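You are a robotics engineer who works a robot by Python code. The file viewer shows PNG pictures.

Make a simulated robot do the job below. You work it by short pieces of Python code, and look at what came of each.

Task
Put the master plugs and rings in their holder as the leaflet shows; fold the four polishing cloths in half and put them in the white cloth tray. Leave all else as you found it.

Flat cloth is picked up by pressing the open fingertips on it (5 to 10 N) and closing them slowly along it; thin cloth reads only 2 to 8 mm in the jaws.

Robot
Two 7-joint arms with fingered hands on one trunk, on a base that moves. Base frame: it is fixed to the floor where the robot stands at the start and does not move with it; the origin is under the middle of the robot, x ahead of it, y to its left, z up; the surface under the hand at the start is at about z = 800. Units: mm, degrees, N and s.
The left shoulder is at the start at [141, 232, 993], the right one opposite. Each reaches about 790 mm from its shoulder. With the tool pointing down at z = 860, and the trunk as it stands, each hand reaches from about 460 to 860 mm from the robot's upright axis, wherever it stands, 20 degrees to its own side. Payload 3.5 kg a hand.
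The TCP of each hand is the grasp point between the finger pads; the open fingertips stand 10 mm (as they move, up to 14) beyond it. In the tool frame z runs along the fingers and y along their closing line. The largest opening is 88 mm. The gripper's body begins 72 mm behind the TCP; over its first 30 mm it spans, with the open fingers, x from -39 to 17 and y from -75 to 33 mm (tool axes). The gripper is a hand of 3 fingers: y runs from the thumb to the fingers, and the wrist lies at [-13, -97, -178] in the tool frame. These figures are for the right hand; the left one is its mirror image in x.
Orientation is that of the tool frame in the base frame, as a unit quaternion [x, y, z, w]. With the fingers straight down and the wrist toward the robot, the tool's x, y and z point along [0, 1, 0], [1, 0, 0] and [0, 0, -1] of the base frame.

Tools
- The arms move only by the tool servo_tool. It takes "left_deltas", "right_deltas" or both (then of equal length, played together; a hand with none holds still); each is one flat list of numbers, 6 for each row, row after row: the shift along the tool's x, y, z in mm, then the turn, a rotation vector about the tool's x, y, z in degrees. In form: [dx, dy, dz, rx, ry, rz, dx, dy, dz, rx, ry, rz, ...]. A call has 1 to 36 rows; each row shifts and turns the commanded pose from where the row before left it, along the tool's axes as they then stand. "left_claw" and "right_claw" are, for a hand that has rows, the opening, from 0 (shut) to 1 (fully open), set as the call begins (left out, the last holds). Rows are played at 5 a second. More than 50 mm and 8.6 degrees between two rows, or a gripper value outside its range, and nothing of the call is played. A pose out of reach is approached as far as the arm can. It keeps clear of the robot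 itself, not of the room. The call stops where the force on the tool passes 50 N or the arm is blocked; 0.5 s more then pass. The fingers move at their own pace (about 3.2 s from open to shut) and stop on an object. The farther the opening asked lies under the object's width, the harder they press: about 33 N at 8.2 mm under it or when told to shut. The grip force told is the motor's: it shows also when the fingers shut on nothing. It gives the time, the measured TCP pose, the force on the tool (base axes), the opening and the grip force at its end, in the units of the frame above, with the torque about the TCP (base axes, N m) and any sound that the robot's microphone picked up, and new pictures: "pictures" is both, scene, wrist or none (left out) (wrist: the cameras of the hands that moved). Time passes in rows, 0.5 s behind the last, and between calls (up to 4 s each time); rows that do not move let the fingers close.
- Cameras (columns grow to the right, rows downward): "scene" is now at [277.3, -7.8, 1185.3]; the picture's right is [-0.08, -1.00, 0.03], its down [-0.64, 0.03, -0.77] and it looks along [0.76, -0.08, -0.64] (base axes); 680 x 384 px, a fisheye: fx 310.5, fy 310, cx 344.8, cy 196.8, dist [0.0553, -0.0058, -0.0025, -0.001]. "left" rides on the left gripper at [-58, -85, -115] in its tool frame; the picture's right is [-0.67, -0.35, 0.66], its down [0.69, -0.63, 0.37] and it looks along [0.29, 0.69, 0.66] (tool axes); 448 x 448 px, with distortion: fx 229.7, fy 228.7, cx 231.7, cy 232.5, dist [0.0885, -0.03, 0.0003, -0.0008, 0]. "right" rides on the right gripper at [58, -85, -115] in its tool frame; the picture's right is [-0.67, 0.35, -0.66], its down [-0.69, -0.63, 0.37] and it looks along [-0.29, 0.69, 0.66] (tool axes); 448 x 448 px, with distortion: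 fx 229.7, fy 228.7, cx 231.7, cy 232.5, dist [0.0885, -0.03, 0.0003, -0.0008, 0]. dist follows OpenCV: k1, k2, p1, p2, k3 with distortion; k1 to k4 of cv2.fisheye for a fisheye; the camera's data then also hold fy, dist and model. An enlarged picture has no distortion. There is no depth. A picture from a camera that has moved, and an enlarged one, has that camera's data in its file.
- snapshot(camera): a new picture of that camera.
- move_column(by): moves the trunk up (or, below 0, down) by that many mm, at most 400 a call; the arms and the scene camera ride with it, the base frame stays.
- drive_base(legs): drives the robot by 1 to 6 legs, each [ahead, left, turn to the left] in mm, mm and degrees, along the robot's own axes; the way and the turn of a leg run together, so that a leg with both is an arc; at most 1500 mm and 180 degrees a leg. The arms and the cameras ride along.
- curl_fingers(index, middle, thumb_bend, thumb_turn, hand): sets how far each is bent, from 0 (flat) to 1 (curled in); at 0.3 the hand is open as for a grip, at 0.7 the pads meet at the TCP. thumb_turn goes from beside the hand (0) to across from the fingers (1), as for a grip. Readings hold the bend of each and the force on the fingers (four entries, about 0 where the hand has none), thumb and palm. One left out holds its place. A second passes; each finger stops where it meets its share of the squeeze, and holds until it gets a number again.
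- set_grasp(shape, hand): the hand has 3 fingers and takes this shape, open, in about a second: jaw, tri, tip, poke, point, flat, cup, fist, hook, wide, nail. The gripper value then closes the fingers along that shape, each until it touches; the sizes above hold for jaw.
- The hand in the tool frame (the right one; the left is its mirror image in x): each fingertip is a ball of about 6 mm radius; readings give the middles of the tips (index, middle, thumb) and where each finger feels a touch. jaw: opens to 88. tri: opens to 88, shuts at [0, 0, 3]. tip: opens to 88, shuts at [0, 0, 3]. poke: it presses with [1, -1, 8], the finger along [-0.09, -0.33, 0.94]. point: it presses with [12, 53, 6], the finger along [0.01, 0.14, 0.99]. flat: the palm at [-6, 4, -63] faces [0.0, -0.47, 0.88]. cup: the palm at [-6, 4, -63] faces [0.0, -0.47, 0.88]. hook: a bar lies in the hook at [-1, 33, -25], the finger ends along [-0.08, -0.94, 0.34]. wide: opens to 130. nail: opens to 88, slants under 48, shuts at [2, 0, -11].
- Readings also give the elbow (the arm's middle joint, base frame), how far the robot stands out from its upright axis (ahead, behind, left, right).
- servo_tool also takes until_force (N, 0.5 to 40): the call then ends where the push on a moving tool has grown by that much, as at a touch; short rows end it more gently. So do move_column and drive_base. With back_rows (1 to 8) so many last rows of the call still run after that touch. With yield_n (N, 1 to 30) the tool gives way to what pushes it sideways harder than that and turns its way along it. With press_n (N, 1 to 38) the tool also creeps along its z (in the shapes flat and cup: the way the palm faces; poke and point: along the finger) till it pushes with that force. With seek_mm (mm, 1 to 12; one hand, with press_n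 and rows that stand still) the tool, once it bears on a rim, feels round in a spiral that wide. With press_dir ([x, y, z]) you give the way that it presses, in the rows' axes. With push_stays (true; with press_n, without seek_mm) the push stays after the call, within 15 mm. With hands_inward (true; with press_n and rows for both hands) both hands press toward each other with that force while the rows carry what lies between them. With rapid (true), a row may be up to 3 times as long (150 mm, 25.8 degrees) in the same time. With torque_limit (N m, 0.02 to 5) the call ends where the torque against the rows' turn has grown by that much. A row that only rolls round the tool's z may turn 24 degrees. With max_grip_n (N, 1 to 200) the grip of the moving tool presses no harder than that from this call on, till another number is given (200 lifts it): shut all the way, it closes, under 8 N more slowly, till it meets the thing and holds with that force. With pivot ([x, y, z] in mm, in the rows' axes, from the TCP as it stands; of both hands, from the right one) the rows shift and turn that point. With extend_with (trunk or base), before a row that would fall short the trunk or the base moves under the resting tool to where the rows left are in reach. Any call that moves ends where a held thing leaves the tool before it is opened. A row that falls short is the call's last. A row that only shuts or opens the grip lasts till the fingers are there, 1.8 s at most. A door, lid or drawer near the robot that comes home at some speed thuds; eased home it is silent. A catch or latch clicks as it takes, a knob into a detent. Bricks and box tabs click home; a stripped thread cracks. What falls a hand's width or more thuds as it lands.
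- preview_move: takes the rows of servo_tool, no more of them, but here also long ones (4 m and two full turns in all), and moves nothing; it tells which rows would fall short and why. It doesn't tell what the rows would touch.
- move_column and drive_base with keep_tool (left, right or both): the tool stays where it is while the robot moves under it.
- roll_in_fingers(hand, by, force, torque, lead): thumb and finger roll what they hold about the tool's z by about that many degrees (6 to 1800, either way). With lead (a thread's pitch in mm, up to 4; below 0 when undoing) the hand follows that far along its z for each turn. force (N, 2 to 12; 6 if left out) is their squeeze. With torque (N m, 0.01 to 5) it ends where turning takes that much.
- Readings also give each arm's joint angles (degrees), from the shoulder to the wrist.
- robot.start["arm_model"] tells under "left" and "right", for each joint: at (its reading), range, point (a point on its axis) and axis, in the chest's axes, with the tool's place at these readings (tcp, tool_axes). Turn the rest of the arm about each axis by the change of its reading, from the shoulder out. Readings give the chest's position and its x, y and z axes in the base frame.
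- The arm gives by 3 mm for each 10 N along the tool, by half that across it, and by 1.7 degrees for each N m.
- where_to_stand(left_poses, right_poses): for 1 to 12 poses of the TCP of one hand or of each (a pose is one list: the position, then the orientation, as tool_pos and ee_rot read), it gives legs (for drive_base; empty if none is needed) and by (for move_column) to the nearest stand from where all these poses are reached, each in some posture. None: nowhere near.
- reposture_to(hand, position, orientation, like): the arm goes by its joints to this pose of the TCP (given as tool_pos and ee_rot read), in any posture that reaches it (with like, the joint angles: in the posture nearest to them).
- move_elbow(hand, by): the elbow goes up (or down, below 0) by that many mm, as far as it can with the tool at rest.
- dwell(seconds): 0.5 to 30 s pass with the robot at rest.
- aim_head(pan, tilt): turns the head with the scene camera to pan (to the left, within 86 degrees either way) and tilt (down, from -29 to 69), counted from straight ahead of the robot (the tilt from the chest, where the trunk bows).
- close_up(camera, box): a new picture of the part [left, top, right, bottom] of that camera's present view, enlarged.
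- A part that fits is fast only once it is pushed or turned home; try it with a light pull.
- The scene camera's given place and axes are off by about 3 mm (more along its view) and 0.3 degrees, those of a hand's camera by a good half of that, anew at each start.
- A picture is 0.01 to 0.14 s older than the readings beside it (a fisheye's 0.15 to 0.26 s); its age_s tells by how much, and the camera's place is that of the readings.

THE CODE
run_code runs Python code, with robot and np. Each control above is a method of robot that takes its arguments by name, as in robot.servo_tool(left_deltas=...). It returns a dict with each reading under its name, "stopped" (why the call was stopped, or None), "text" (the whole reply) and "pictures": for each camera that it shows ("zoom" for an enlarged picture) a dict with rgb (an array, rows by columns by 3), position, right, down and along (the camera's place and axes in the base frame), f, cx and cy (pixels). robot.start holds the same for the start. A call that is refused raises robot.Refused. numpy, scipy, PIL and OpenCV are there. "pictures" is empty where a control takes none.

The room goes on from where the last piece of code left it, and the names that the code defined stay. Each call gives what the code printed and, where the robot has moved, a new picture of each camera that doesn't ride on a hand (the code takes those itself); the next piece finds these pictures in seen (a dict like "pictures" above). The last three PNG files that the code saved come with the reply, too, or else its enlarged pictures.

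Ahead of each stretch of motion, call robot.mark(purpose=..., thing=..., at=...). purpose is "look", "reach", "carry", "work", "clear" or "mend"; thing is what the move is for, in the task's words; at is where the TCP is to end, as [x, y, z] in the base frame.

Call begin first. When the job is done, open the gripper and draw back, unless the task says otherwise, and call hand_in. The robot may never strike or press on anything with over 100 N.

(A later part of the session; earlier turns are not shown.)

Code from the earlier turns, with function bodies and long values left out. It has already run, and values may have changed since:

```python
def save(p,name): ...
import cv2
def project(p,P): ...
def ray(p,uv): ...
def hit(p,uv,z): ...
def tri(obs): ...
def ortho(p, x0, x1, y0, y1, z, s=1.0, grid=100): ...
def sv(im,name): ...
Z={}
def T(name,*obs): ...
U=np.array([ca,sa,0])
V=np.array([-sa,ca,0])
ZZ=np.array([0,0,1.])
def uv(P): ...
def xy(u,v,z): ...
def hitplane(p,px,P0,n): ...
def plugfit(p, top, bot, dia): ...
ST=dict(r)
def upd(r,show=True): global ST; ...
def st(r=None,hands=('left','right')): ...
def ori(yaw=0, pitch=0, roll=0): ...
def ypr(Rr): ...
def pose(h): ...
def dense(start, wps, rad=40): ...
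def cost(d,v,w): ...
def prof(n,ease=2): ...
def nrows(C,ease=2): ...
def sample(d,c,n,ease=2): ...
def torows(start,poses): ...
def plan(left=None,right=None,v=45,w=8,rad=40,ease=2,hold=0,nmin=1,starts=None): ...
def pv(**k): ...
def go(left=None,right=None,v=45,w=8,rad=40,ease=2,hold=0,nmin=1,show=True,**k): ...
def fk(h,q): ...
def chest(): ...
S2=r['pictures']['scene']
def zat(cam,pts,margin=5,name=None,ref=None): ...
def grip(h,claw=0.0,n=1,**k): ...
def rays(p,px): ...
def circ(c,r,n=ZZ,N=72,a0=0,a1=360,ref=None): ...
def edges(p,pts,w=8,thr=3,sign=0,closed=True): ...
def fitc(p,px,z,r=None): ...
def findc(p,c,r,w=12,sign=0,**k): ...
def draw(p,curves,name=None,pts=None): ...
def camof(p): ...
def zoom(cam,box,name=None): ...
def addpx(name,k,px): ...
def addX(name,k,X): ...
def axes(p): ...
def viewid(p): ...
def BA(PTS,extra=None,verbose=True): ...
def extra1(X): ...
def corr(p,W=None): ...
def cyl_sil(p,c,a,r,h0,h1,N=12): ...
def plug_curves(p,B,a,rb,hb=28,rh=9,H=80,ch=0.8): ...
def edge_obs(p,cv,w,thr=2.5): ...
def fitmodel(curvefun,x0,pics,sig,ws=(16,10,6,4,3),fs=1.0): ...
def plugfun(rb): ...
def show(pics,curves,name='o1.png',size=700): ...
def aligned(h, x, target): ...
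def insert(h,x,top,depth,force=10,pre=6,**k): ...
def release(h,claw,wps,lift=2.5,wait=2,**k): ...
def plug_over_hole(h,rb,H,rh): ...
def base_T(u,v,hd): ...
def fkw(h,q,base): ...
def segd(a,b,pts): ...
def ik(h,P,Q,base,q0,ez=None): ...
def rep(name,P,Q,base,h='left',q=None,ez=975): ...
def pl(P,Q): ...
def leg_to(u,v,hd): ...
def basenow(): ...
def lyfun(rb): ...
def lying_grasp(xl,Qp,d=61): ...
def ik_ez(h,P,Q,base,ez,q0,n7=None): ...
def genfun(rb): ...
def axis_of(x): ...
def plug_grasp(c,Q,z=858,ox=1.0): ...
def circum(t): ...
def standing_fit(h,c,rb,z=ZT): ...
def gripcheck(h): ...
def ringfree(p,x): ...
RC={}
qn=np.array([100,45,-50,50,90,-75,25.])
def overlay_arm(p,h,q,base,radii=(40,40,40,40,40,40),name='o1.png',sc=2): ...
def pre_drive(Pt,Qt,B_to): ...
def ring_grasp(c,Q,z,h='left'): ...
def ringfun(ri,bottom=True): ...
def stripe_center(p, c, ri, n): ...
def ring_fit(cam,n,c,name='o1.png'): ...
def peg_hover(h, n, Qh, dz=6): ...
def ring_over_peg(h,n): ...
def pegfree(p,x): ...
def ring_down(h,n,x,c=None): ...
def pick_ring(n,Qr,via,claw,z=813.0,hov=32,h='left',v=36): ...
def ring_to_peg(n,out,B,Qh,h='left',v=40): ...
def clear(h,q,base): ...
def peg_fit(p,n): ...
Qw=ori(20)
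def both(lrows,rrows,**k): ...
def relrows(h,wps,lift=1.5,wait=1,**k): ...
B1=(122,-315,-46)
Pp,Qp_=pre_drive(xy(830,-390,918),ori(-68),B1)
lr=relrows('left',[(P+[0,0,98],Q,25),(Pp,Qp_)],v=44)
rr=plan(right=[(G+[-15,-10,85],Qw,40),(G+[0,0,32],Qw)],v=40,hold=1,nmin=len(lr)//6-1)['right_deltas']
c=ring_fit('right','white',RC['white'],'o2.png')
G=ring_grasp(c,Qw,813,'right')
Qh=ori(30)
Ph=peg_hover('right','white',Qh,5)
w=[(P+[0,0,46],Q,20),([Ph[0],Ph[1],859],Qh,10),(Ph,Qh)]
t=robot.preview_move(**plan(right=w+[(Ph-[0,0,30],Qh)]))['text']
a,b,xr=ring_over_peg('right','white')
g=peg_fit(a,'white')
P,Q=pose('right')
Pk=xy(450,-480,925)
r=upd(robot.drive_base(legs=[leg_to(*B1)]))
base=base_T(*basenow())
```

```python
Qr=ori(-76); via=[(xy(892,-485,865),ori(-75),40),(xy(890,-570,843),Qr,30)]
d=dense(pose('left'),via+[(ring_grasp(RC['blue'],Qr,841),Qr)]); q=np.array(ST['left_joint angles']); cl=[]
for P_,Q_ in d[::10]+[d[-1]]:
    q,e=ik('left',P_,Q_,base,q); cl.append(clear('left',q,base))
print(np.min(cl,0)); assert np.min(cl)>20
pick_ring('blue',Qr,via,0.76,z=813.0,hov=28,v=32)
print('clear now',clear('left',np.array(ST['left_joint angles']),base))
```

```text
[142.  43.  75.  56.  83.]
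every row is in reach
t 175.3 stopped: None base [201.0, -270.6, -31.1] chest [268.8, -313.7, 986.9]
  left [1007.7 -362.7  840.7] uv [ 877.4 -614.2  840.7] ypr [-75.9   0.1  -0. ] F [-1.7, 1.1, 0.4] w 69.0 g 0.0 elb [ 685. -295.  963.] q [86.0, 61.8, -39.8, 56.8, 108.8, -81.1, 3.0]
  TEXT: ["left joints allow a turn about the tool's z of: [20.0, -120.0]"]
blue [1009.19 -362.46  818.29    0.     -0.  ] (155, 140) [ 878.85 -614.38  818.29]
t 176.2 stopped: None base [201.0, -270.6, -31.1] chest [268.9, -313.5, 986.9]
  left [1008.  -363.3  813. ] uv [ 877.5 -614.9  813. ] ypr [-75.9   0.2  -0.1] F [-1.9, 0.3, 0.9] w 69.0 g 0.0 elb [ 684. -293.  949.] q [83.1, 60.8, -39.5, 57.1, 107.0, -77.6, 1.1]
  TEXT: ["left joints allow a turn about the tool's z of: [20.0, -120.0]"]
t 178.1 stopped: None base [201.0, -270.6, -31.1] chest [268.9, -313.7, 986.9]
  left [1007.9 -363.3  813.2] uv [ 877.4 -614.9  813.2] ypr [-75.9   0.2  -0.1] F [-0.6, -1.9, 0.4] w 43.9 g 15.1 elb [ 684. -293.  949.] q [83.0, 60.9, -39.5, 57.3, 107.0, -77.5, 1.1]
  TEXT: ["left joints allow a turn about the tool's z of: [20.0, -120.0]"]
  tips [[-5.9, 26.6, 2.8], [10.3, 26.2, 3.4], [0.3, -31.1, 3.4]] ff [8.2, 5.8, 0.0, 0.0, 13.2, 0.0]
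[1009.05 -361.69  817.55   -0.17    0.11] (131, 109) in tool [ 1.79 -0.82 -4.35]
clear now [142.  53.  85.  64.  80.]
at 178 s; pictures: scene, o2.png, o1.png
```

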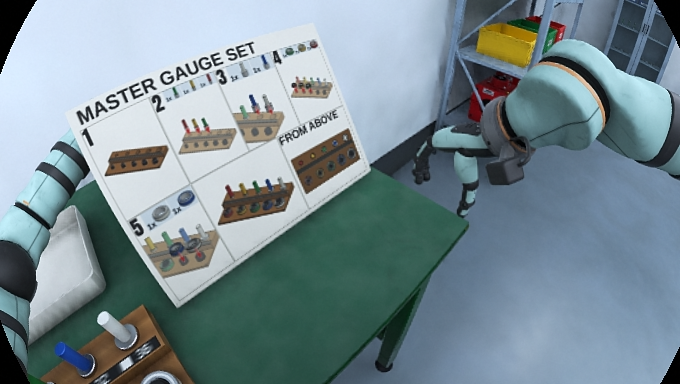

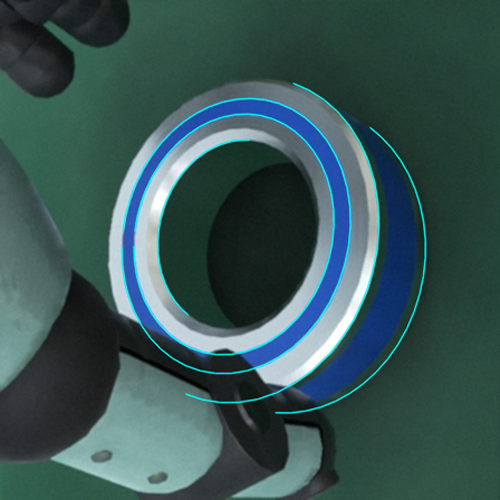

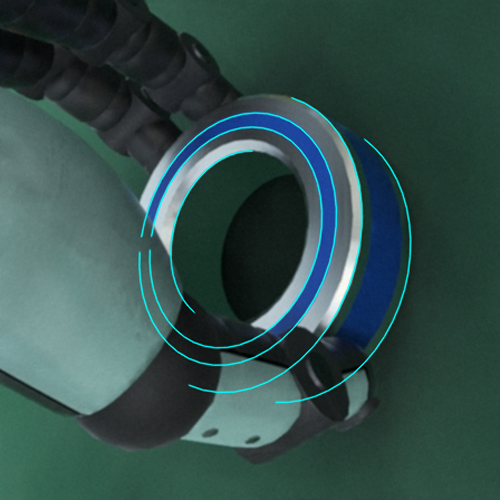

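```python
P,Q=pose('left')
xr=ring_to_peg('blue',[(P+xy(3,5,22),Q,12),(xy(890,-550,848),Q,40),(xy(880,-470,890),ori(-74),40),(xy(810,-395,918),ori(-70))],(-10,-270,-16),ori(-38),v=36)
a,b,xr=ring_over_peg('left','blue'); g=peg_fit(a,'blue'); g2=peg_fit(b,'blue'); print(xr[:3]-g)
```

```text
every row is in reach
t 180.6 stopped: None base [201.0, -270.6, -31.1] chest [268.3, -312.6, 987.2]
  left [ 886.8 -168.5  918.6] uv [ 811.6 -395.1  918.6] ypr [-70.2  -0.1   0.3] F [0.3, -1.3, -2.5] w 43.7 g 15.1 elb [ 599.  -79. 1106.] q [51.9, 118.5, -32.1, 99.2, 142.8, -59.4, -4.0]
  TEXT: ["left joints allow a turn about the tool's z of: [50.0, -130.0]"]
(np.float64(-13.5), np.float64(-268.8), -16.6) None
t 182.8 stopped: None base [57.4, -262.9, -1.4] chest [140.6, -263.6, 987.3]
  left [604.4 170.1 919.1] uv [627.9   5.7 919.1] ypr [-40.2  -0.1   0.2] F [-0.4, -1.1, -2.0] w 43.8 g 15.2 elb [ 287.  174. 1106.] q [51.9, 118.4, -32.1, 99.1, 142.8, -59.5, -3.9]
every row is in reach
t 186.7 stopped: None base [57.5, -262.9, -1.5] chest [141.8, -264.8, 987.1]
  left [ 565.  -187.7  848.1] uv [ 496.  -329.3  848.1] ypr [-38.4  -0.1   0.1] F [-0.3, -0.7, -2.0] w 43.6 g 14.5 elb [473.  19. 967.] q [88.9, 60.7, -50.5, 131.3, 93.7, -105.2, 98.2]
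  TEXT: ["left joints allow a turn about the tool's z of: [120.0, -110.0]"]
ring [ 565.59 -187.28  852.89    1.2     1.75] (116, 47) in tool [ 0.62  0.37 -4.79]
ring [ 565.64 -187.3   852.85    1.13    1.74] (118, 41) in tool [ 0.62  0.42 -4.75]
peg [ 564.47 -186.53] (29, 23) [-0.59  0.16]
peg [ 564.73 -186.55] (26, 21) [-0.33  0.14]
[ 1.16 -0.77 22.55]
at 187 s; pictures: scene, o1.png
```

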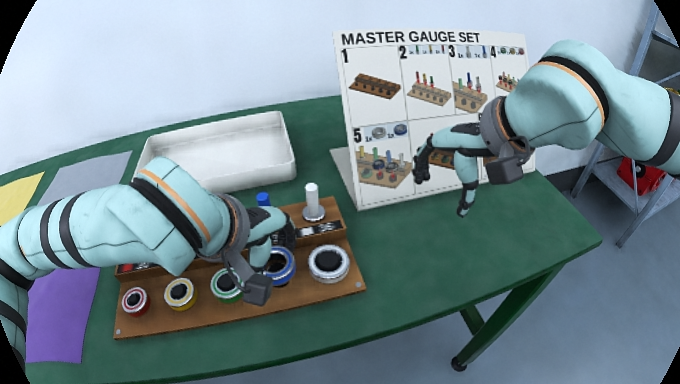

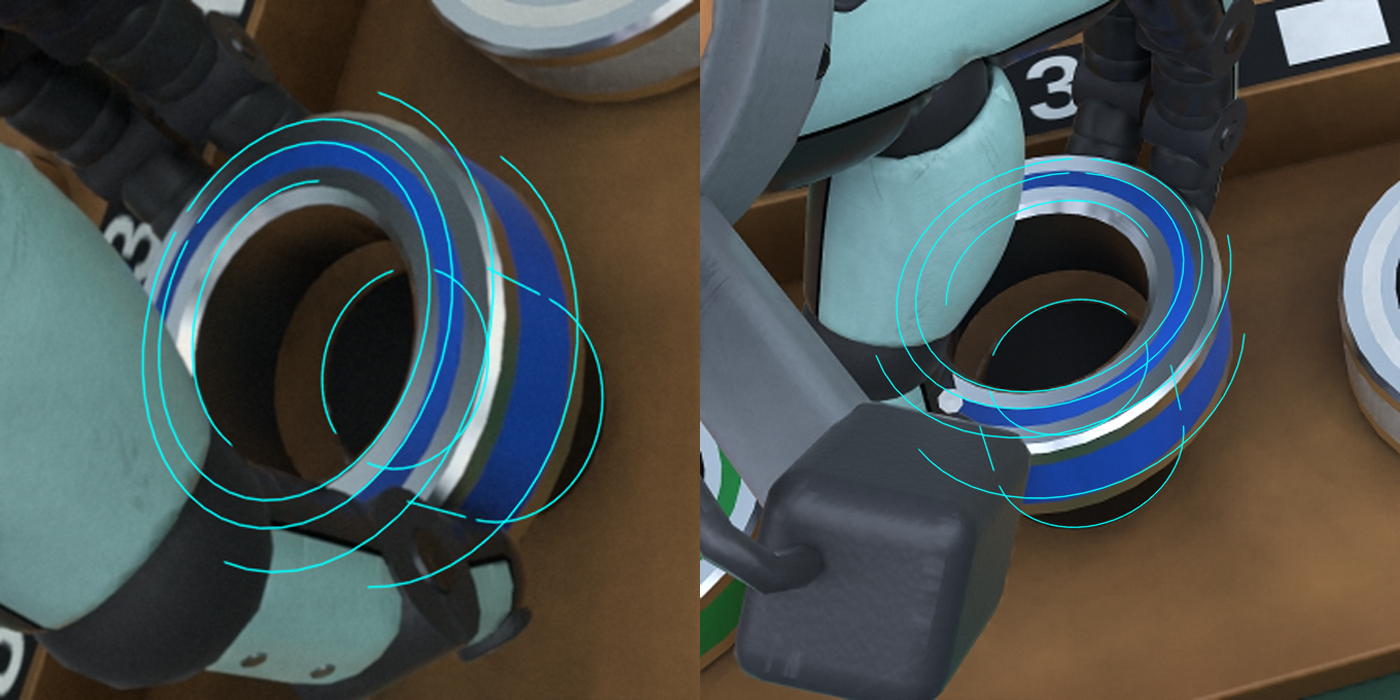

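```python
P,Q=pose('left'); c=stripe_center(a,P+Q.apply([1.5,-1,-4.3]),16,'blue')
xr,q=fitmodel(ringfun(16),list(c)+[0,0],[a],[2,2,1,2,2],ws=(6,5,4,3)); print(xr,q,Q.inv().apply(xr[:3]-P),xr[:3]-g)
show([a,b],lambda p:ringfun(16)(p,xr))
if q[1]>0.75*q[0]: r=ring_down('left','blue',xr,g)
```

```text
[ 563.71 -185.3   852.32    0.21    0.26] (130, 112) [ 1.7  -2.13 -4.22] [-0.76  1.23 22.02]
t 188.7 stopped: None base [57.5, -262.9, -1.5] chest [141.8, -264.8, 987.1]
  left [ 565.9 -189.   821.1] uv [ 496.5 -330.8  821.1] ypr [-38.   -0.    0.4] F [-0.2, -0.6, 0.6] w 43.6 g 15.1 elb [472.  18. 948.] q [85.4, 59.3, -52.4, 131.6, 88.0, -104.2, 98.2]
  TEXT: ["left joints allow a turn about the tool's z of: [130.0, -50.0]"]
aim xy [ 565.78 -188.91] depth reached 22.97007976032819
at 189 s; pictures: scene, o1.png, z1.png
```

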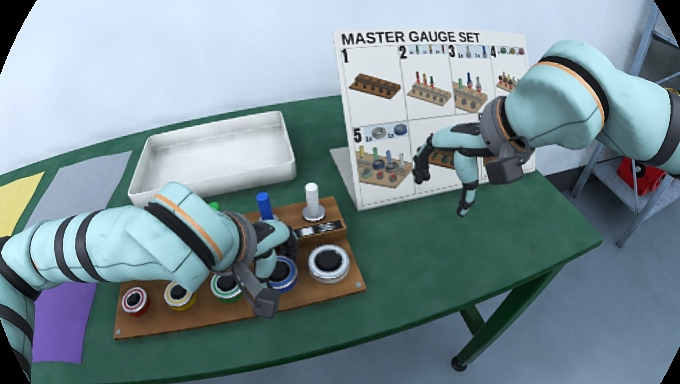

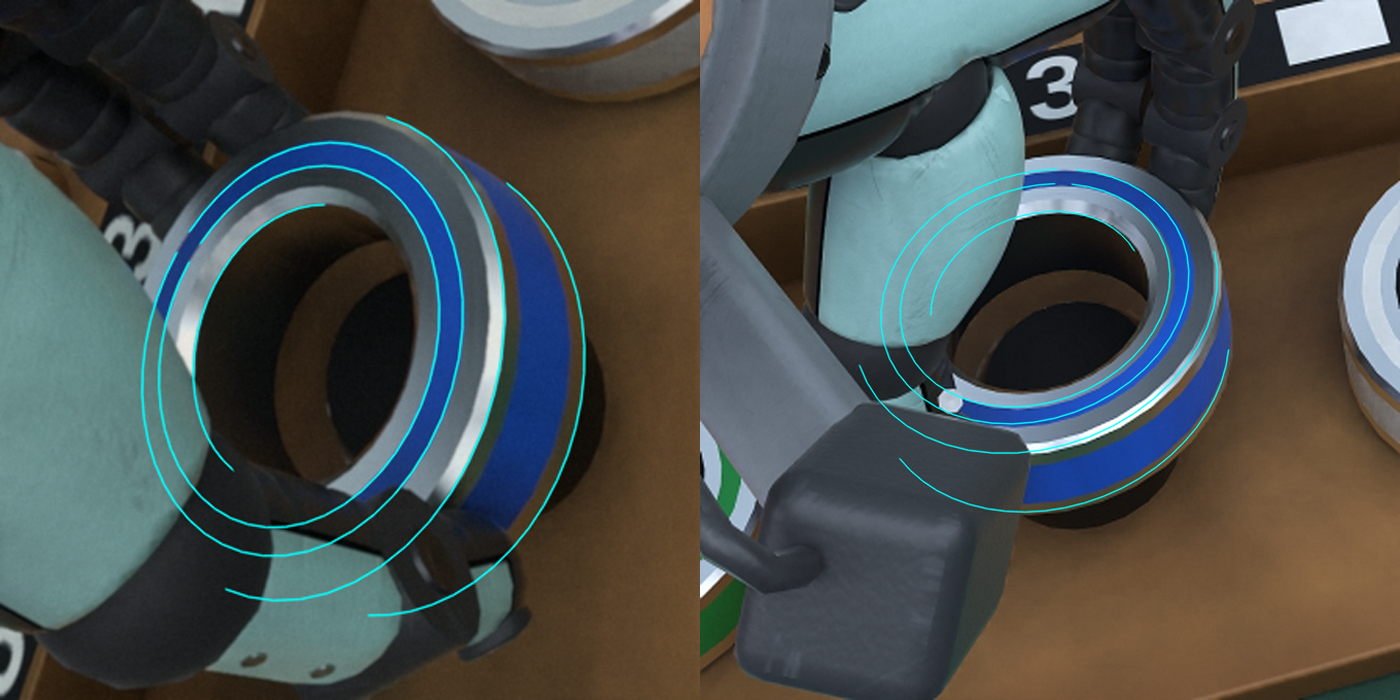

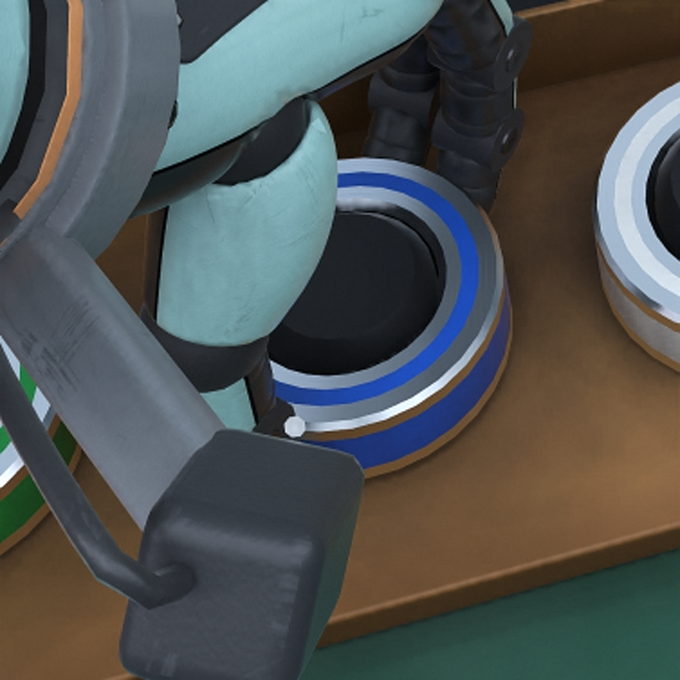

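```python
def orthouv(p,u0,u1,v0,v1,z,s=2.0,grid=50):
    us=u1-np.arange(int((u1-u0)*s))/s; vs=v1-np.arange(int((v1-v0)*s))/s
    Ug,Vg=np.meshgrid(us,vs,indexing='ij'); W=Ug[...,None]*U+Vg[...,None]*V+z*ZZ
    q=project(p,W).astype(np.float32); im=cv2.remap(p['rgb'],q[...,0],q[...,1],cv2.INTER_CUBIC); raw=im.copy()
    if grid:
        ov=im.copy()
        for u in range(int(np.ceil(u0/grid))*grid,int(u1)+1,grid):
            r_=int(round((u1-u)*s)); cv2.line(ov,(0,r_),(im.shape[1],r_),(255,255,255),1)
            for t in(im,ov): cv2.putText(t,str(u),(2,r_-2),0,0.4,(255,0,0),1)
        for v in range(int(np.ceil(v0/grid))*grid,int(v1)+1,grid):
            c_=int(round((v1-v)*s)); cv2.line(ov,(c_,0),(c_,im.shape[0]),(255,255,255),1)
            for t in(im,ov): cv2.putText(t,str(v),(c_+2,12),0,0.4,(255,0,0),1)
        im=cv2.addWeighted(im,0.75,ov,0.25,0)
    return im,raw
sv(orthouv(corr(Z['dl']),380,1020,-60,620,802,1.5)[0],'o1.png')
sv(orthouv(corr(dict(S2,cam='scene')),380,1020,-60,620,802,1.5)[0],'o2.png')
```

```text
at 189 s; pictures: o1.png, o2.png
```

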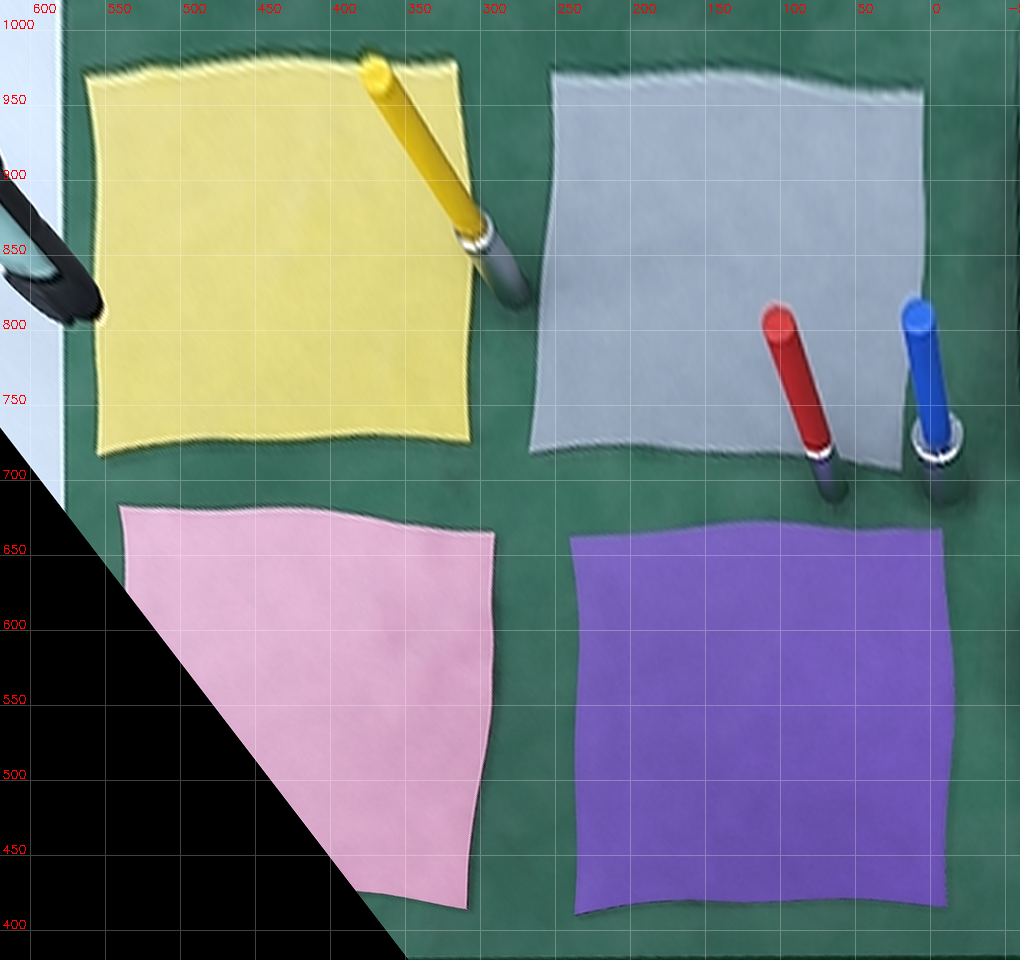

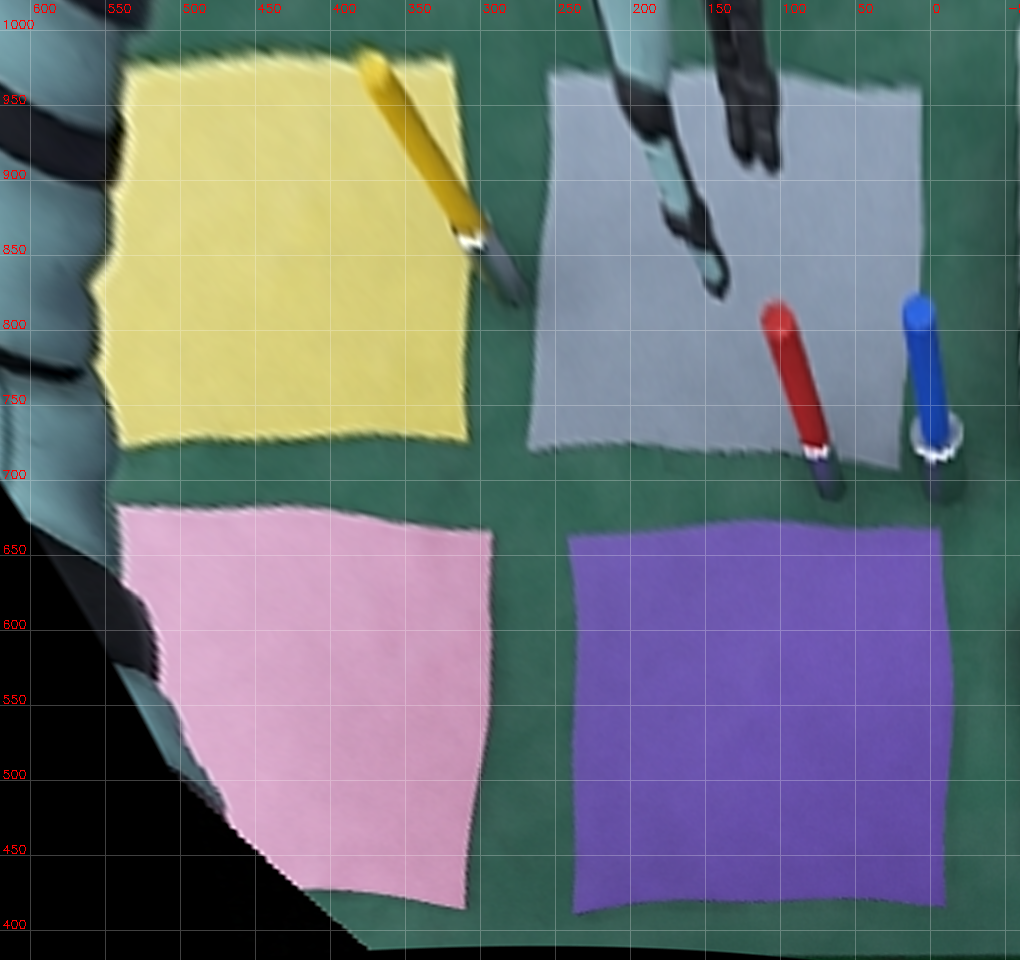

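```python
CL={'purple':((538.5,208),(541.5,14)),'grey':((844,232),(833,38)),'yellow':((846,531),(852,336)),'pink':((554,516),(541,321))}
B1=(15,75,0); base=base_T(*B1)
PLp,QLp=pre_drive(xy(538,225,925),ori(-5),B1); PRp,QRp=pre_drive(xy(545,-25,925),ori(5),B1); print(uv(PLp),uv(PRp))
for h,c,yw in(('left',CL['purple'][0],-5),('right',CL['purple'][1],5)):
    for z in(925,812): rep(h,xy(*c,z),ori(yw),base,h=h,q=np.array(ST[h+'_joint angles']),ez=1000)
P,Q=pose('left')
lr=relrows('left',[(P+[0,0,95],Q,35),(PLp,QLp)],v=42)
rr=plan(right=[(PRp,QRp)],nmin=len(lr)//6)['right_deltas']
t=robot.preview_move(left_deltas=[float(x) for x in lr],right_deltas=rr)['text']; print(t); assert t.startswith('every')
robot.mark(purpose='clear',thing='blue master ring',at=list(PLp))
r=both(lr,rr,left_claw=0.65,right_claw=0.42)
robot.mark(purpose='reach',thing='purple polishing cloth',at=list(xy(538,225,925)))
r=upd(robot.drive_base(legs=[leg_to(*B1)])); print(basenow())
```

```text
[ 530.65 -275.42  925.  ] [ 465.51 -516.88  925.  ]
left       err   0.0 q [  95.   64.  -42.  126.  112. -125.  115.] elb [ 394.  494. 1003.] clr [880. 725. 676. 655. 667.]
left       err   0.0 q [ 94.  69. -66. 131.  85. -99. 112.] elb [380. 511. 998.] clr [880. 705. 664. 636. 660.]
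right      err   0.0 q [ 103.   51.  -50.  120. -162.  130. -149.] elb [ 432. -279. 1013.] clr [277. 280. 467. 575. 481.]
right      err   0.0 q [ 103.   55.  -73.  125. -158.  105. -123.] elb [ 426. -294. 1004.] clr [270. 273. 450. 553. 472.]
every row is in reach
left fingertips at the last pose, as now bent (base frame): [[609.0, -135.0, 923.0], [610.0, -121.0, 923.0], [552.0, -123.0, 923.0]]
right fingertips at the last pose, as now bent (base frame): [[620.0, -369.0, 922.0], [621.0, -383.0, 921.0], [546.0, -378.0, 922.0]]
t 190.7 stopped: None base [57.5, -262.9, -1.5] chest [141.5, -264.6, 987.2]
  left [ 583.8 -126.6  925.6] uv [ 530.2 -275.2  925.6] ypr [-21.5  -0.1  -0.1] F [-1.3, -0.6, 1.3] w 59.0 g 0.0 elb [ 455.   51. 1036.] q [100.8, 72.0, -50.3, 127.8, 110.1, -112.8, 109.3]
  right [ 584.6 -376.7  925.3] uv [ 465.4 -516.8  925.3] ypr [-11.9   0.3  -0. ] F [1.1, 0.4, -1.6] w 36.7 g 0.1 elb [ 216. -754. 1126.] q [130.6, 69.3, -85.6, 124.7, -129.8, 91.5, -123.9]
  TEXT: ["left joints allow a turn about the tool's z of: [110.0, -90.0]", "right joints allow a turn about the tool's z of: [330.0, -40.0]"]
t 193.1 stopped: None base [-3.3, 82.5, 15.0] chest [74.8, 101.6, 987.2]
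  left [459.6 360.5 926.2] uv [538.  227.4 926.2] ypr [-5.1 -0.2  0.1] F [-0.5, -0.3, -0.3] w 59.0 g 0.2 elb [ 373.  521. 1036.] q [100.9, 72.0, -50.2, 127.7, 110.1, -112.8, 109.2]
  right [531.8 120.6 924.2] uv [544.8 -23.1 924.2] ypr [4.7 0.3 0.1] F [0.2, 2.6, -0.6] w 36.7 g 0.1 elb [ 373. -320. 1126.] q [130.5, 69.4, -85.6, 124.7, -129.8, 91.4, -124.0]
(np.float64(18.4), np.float64(80.5), -0.2)
at 193 s; pictures: scene
```

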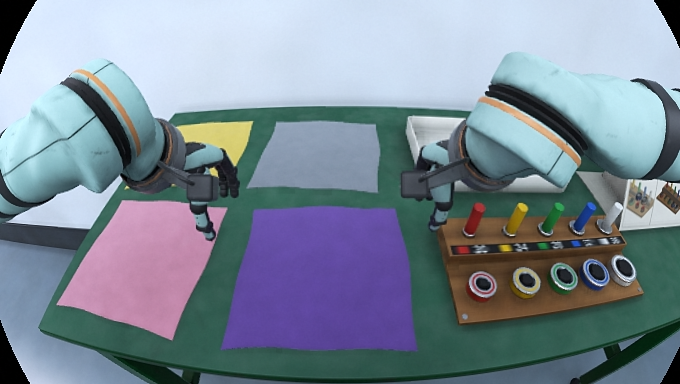

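```python
Z['c1']=zat('scene',[xy(400,-30,802),xy(400,260,802),xy(680,-30,802),xy(680,260,802)],5)
Z['c2']=zat('scene',[xy(690,-10,802),xy(690,280,802),xy(990,-10,802),xy(990,280,802)],5)
Z['c3']=zat('scene',[xy(400,280,802),xy(400,580,802),xy(700,280,802),xy(700,580,802)],5)
Z['hold']=zat('scene',[xy(440,-60,802),xy(440,-450,802),xy(620,-60,890),xy(620,-450,890)],5,'z1.png')
sv(np.hstack([orthouv(corr(Z['c3']),390,710,270,590,802,1.5)[0],orthouv(corr(Z['c1']),390,710,-50,270,802,1.5)[0],orthouv(corr(Z['c2']),680,1000,-30,290,802,1.5)[0]]),'o1.png')
pv(left=[(xy(*CL['purple'][0],830),ori(-4)),(xy(*CL['purple'][0],808),ori(-4))],right=[(xy(*CL['purple'][1],830),ori(4)),(xy(*CL['purple'][1],808),ori(4))])
print(ST['left_fingertips'],ST['right_fingertips'])
```

```text
rows 5
every row is in reach
left fingertips at the last pose, as now bent (base frame): [[500.0, 345.0, 804.0], [496.0, 358.0, 805.0], [430.0, 336.0, 805.0]]
right fingertips at the last pose, as now bent (base frame): [[539.0, 170.0, 805.0], [545.0, 157.0, 805.0], [494.0, 149.0, 805.0]]
[[-5.3, 35.0, 4.1], [8.6, 33.7, 3.1], [-0.5, -34.8, 2.8]] [[5.6, 23.9, 3.6], [-8.7, 25.0, 3.6], [0.7, -25.4, 2.8]]
at 193 s; pictures: scene, z1.png, o1.png
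```

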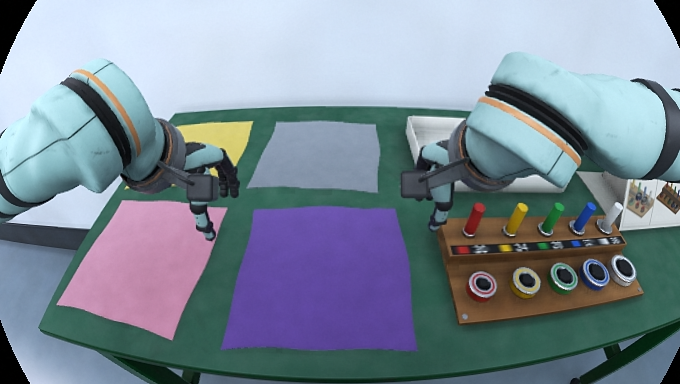

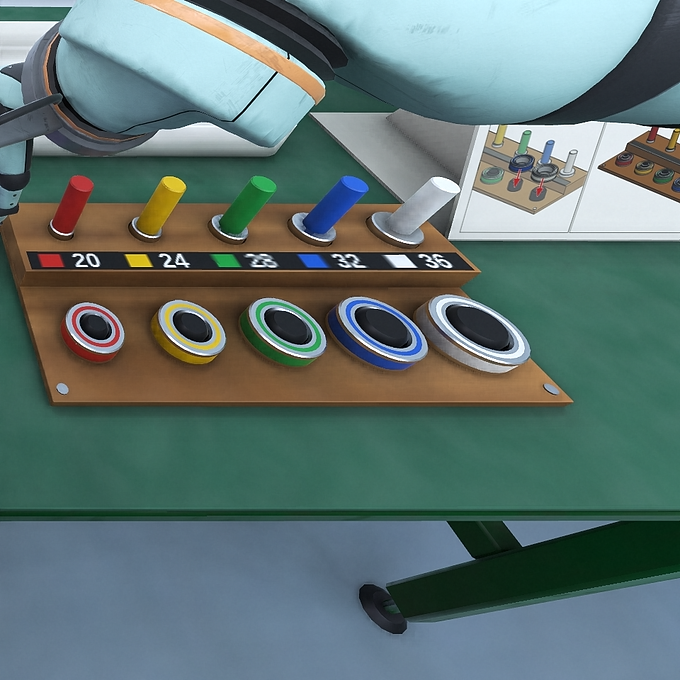

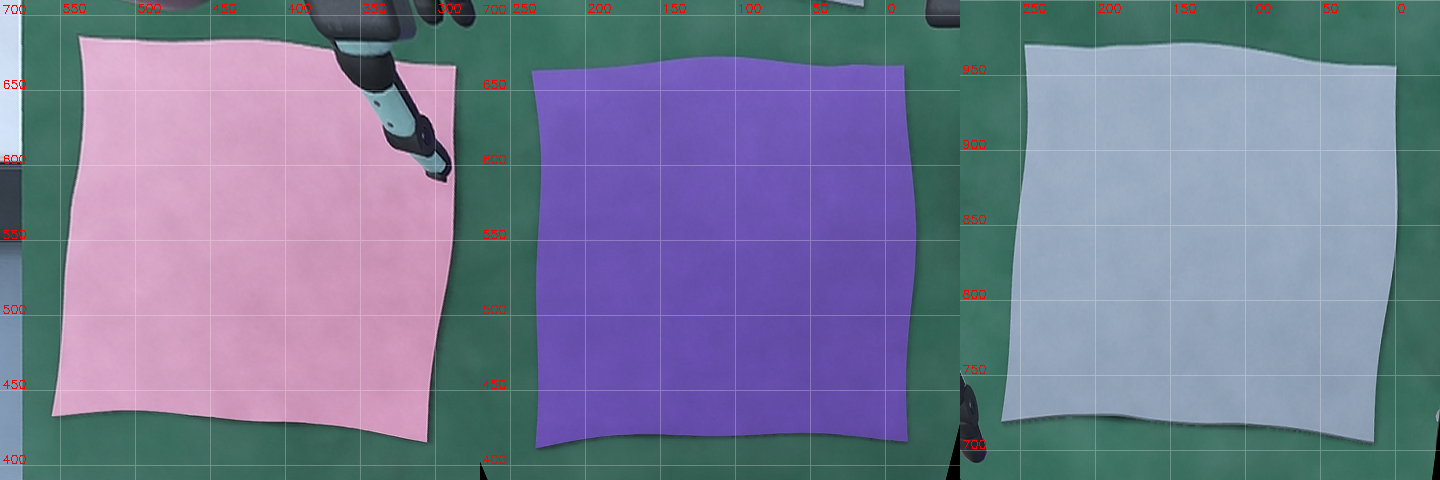

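```python
CL['purple']=((539,203),(541.5,8))
def zero(n): return [0.]*(6*n)
def fing():
    for h in('left','right'): print(' ',h,ST[h+'_fingertips'],ST[h+'_finger forces'])
robot.mark(purpose='reach',thing='purple polishing cloth',at=list(xy(*CL['purple'][0],812)))
QL,QR=ori(-3),ori(5)
r=go(left=[(xy(*CL['purple'][0],850),QL,30),(xy(*CL['purple'][0],815),QL)],right=[(xy(*CL['purple'][1],850),QR,30),(xy(*CL['purple'][1],815),QR)],v=36,left_claw=0.42,right_claw=0.42)
robot.mark(purpose='work',thing='purple polishing cloth',at=list(xy(*CL['purple'][0],811)))
r=both(zero(4),zero(4),press_n=7); fing()
Z['a']=zat('scene',[xy(400,-30,802),xy(400,260,802),xy(680,-30,802),xy(680,260,802)],5,'z1.png')
```

```text
t 195.3 stopped: None base [-3.2, 82.3, 15.0] chest [74.3, 103.4, 987.2]
  left [466.1 338.4 815.1] uv [538.5 204.4 815.1] ypr [-3.2  0.2 -0. ] F [-1.1, 0.1, 0.4] w 36.3 g 0.0 elb [391. 505. 971.] q [89.2, 63.8, -58.8, 131.1, 88.5, -109.4, 117.0]
  right [520.2 152.4 815. ] uv [542.   10.7 815. ] ypr [ 4.9 -0.  -0.2] F [1.0, 1.7, 0.1] w 36.7 g 0.1 elb [ 417. -285. 1076.] q [119.7, 58.6, -92.2, 126.3, -146.6, 88.3, -108.6]
  TEXT: ["left joints allow a turn about the tool's z of: [140.0, -40.0]", "right joints allow a turn about the tool's z of: [320.0, -50.0]"]
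t 196.3 stopped: None base [-3.2, 82.3, 15.0] chest [72.9, 102.6, 987.8]
  left [466.1 338.1 810.1] uv [538.4 204.1 810.1] ypr [-3.2  0.4  0. ] F [0.0, -0.5, 9.5] w 36.9 g 0.0 elb [391. 504. 967.] q [88.1, 63.5, -59.1, 130.9, 86.8, -108.9, 116.7]
  right [519.6 151.8 811.3] uv [541.2  10.3 811.3] ypr [ 4.9  0.3 -0.1] F [2.9, 1.6, 6.5] w 36.9 g 0.0 elb [ 418. -285. 1074.] q [119.1, 58.3, -92.6, 126.3, -147.6, 88.1, -108.0]
  TEXT: ["left joints allow a turn about the tool's z of: [140.0, -40.0]", "right joints allow a turn about the tool's z of: [320.0, -50.0]"]
  left [[-5.0, 24.3, 2.2], [9.2, 24.2, 3.2], [0.1, -25.1, 1.3]] [0.1, 0.0, 0.0, 0.0, 0.1, 0.0]
  right [[5.6, 23.9, 3.6], [-8.7, 25.0, 3.6], [0.2, -23.8, 3.1]] [0.0, 0.1, 0.0, 0.1, 0.0, 0.0]
at 196 s; pictures: scene, z1.png
```

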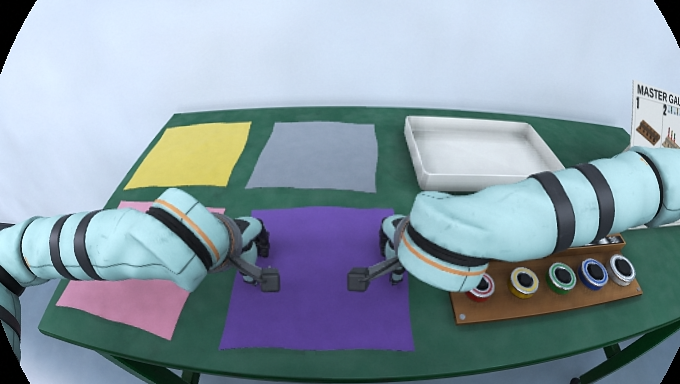

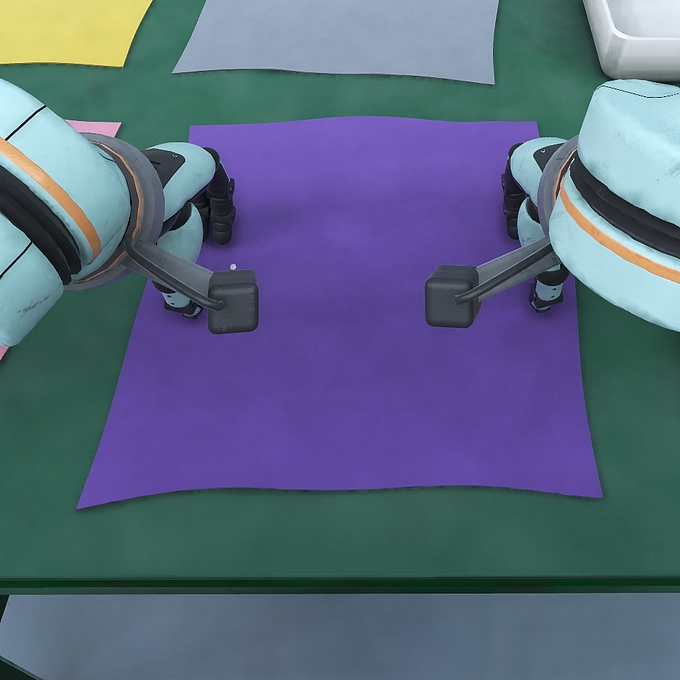

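```python
r=both(zero(9),zero(9),press_n=7,left_claw=0.0,right_claw=0.0,max_grip_n=22); fing()
Z['a']=zat('scene',[xy(400,-30,802),xy(400,260,802),xy(680,-30,802),xy(680,260,802)],5)
sv(orthouv(corr(Z['a']),390,710,-50,270,802,2.2)[0],'o1.png')
pl_=zat('left',circ(pose('left')[0],45),10); pr_=zat('right',circ(pose('right')[0],45),10)
sv(cv2.resize(np.hstack([pl_['rgb'],pr_['rgb']]),None,fx=1.5,fy=1.5),'z1.png')
```

```text
t 198.7 stopped: stopped in row 1 (left hand): the held thing left the tool; the commanded pose is now the measured one base [-3.2, 82.3, 15.0] chest [73.6, 103.3, 987.3]
  left [466.1 338.8 810. ] uv [538.6 204.7 810. ] ypr [-3.2  0.3 -0. ] F [1.7, 0.4, 5.1] w 0.0 g 0.0 elb [391. 505. 968.] q [88.3, 63.6, -59.1, 131.0, 87.1, -109.0, 116.8]
  right [519.9 152.5 811.3] uv [541.7  10.9 811.3] ypr [ 4.9  0.1 -0.2] F [0.2, 1.9, -1.1] w 6.1 g 22.2 elb [ 418. -285. 1074.] q [119.3, 58.3, -92.5, 126.3, -147.3, 88.2, -108.2]
  TEXT: ["left joints allow a turn about the tool's z of: [140.0, -40.0]", "right joints allow a turn about the tool's z of: [320.0, -50.0]", 'stopped in row 1 (left hand): the held thing left the tool; the commanded pose is now the measured one']
  left [[-4.8, 11.9, 3.5], [9.4, 1.5, 3.3], [-1.0, -3.6, 1.6]] [0.1, 0.1, 0.1, 0.1, 0.0, 0.0]
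  right [[4.4, -8.2, -1.0], [-8.5, 10.6, -0.3], [-2.7, 1.3, -4.0]] [0.0, 0.0, 0.0, 0.1, 0.0, 0.0]
at 199 s; pictures: scene, o1.png, z1.png
```

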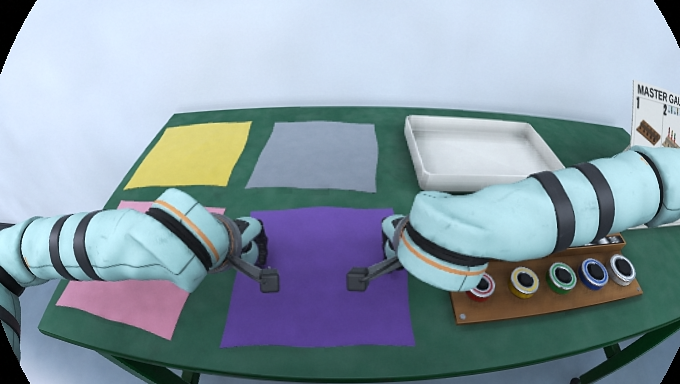

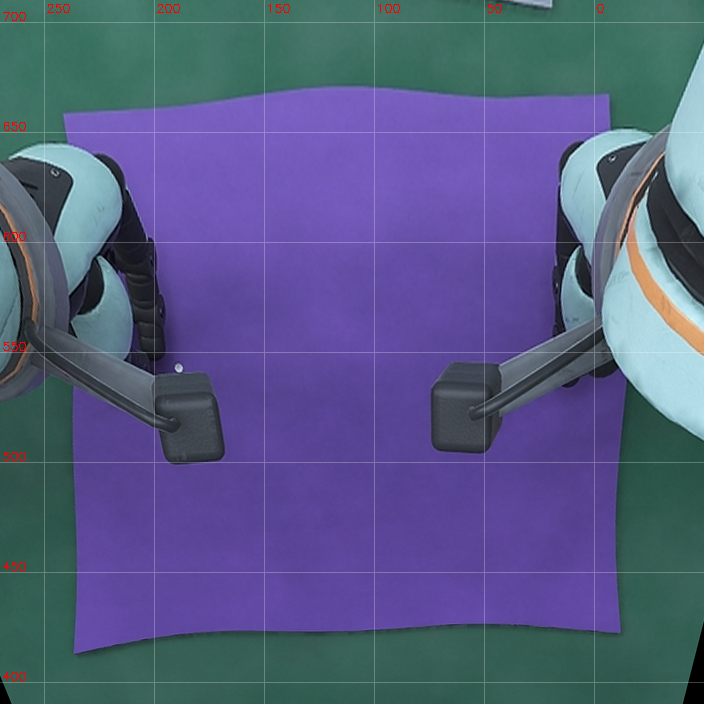

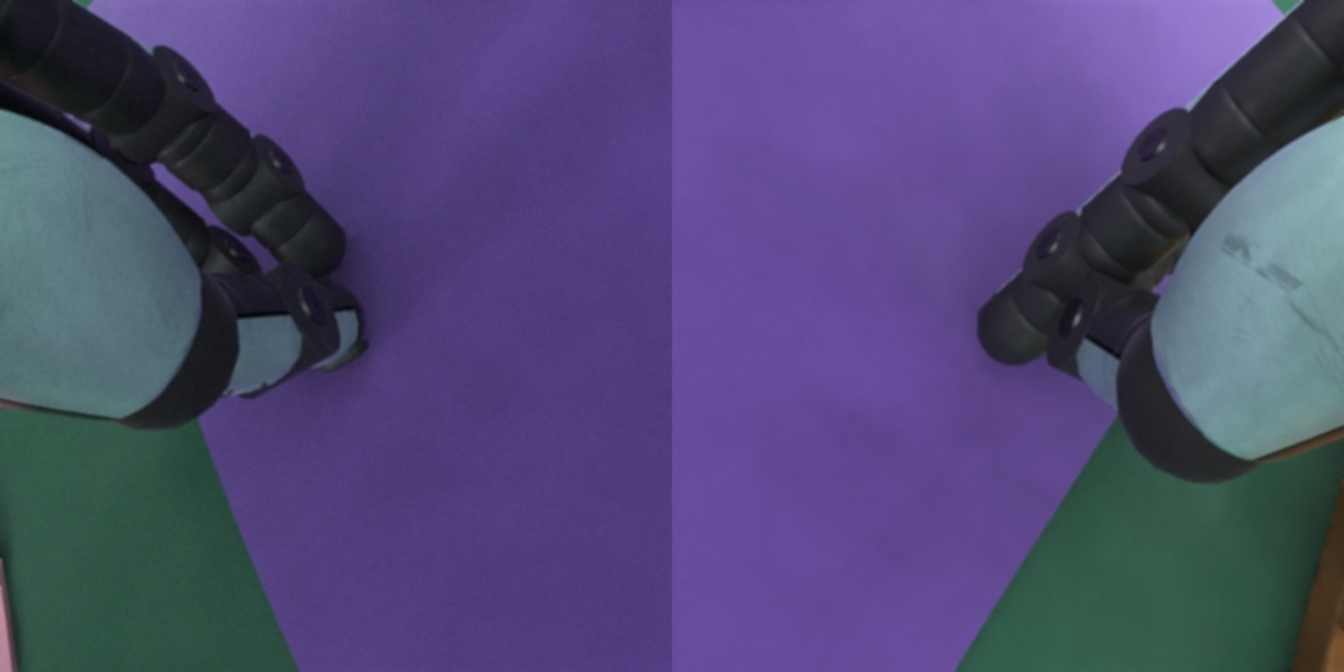

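```python
print(r['text'])
pl_=zat('left',circ(pose('right')[0],30),10); pr_=zat('right',circ(pose('left')[0],30),10)
sv(cv2.resize(np.hstack([pl_['rgb'],pr_['rgb']]),None,fx=1.5,fy=1.5),'z1.png')
a=robot.snapshot(camera='left')['pictures']['left']; b=robot.snapshot(camera='right')['pictures']['right']
sv(cv2.resize(np.hstack([a['rgb'],b['rgb']]),None,fx=1.5,fy=1.5),'z2.png')
```

```text
time: 198.7
left_tool_pos: [466.1, 338.8, 810.0]
left_ee_rot: [0.629, 0.777, 0.002, 0.002]
left_ft_force: [1.7, 0.4, 5.1]
left_moment: [0.33, -0.11, -0.13]
left_width: 0.0
left_gripper_force: 0.0
left_shape: jaw
left_bend: [0.66, 0.71, 0.7, 1.0]
left_finger forces: [0.1, 0.1, 0.1, 0.1, 0.0, 0.0]
left_fingertips: [[-4.8, 11.9, 3.5], [9.4, 1.5, 3.3], [-1.0, -3.6, 1.6]]
left_joint angles: [88.3, 63.6, -59.1, 131.0, 87.1, -109.0, 116.8]
left_elbow: [245.0, 590.0, 968.0]
right_tool_pos: [519.9, 152.5, 811.3]
right_ee_rot: [0.573, 0.82, 0.0, 0.002]
right_ft_force: [0.2, 1.9, -1.1]
right_moment: [-0.28, 0.11, -0.12]
right_width: 6.1
right_gripper_force: 22.2
right_shape: jaw
right_bend: [0.74, 0.69, 0.67, 1.0]
right_finger forces: [0.0, 0.0, 0.0, 0.1, 0.0, 0.0]
right_fingertips: [[4.4, -8.2, -1.0], [-8.5, 10.6, -0.3], [-2.7, 1.3, -4.0]]
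right_joint angles: [119.3, 58.3, -92.5, 126.3, -147.3, 88.2, -108.2]
right_elbow: [478.0, -165.0, 1074.0]
left joints allow a turn about the tool's z of: [140.0, -40.0]
right joints allow a turn about the tool's z of: [320.0, -50.0]
trunk travel left (down, up): [-82.0, 373.0]
robot x, y, heading: [-3.2, 82.3, 15.0]
stands out: [570.0, 240.0, 490.0, 430.0]
chest position: [73.6, 103.3, 987.3]
chest axes: [[0.9003, 0.246, -0.359], [-0.2637, 0.9646, -0.0004], [0.3462, 0.095, 0.9333]]
head pan, tilt: [0.0, 22.0]
stopped in row 1 (left hand): the held thing left the tool; the commanded pose is now the measured one
at 199 s; pictures: z1.png, z2.png
```

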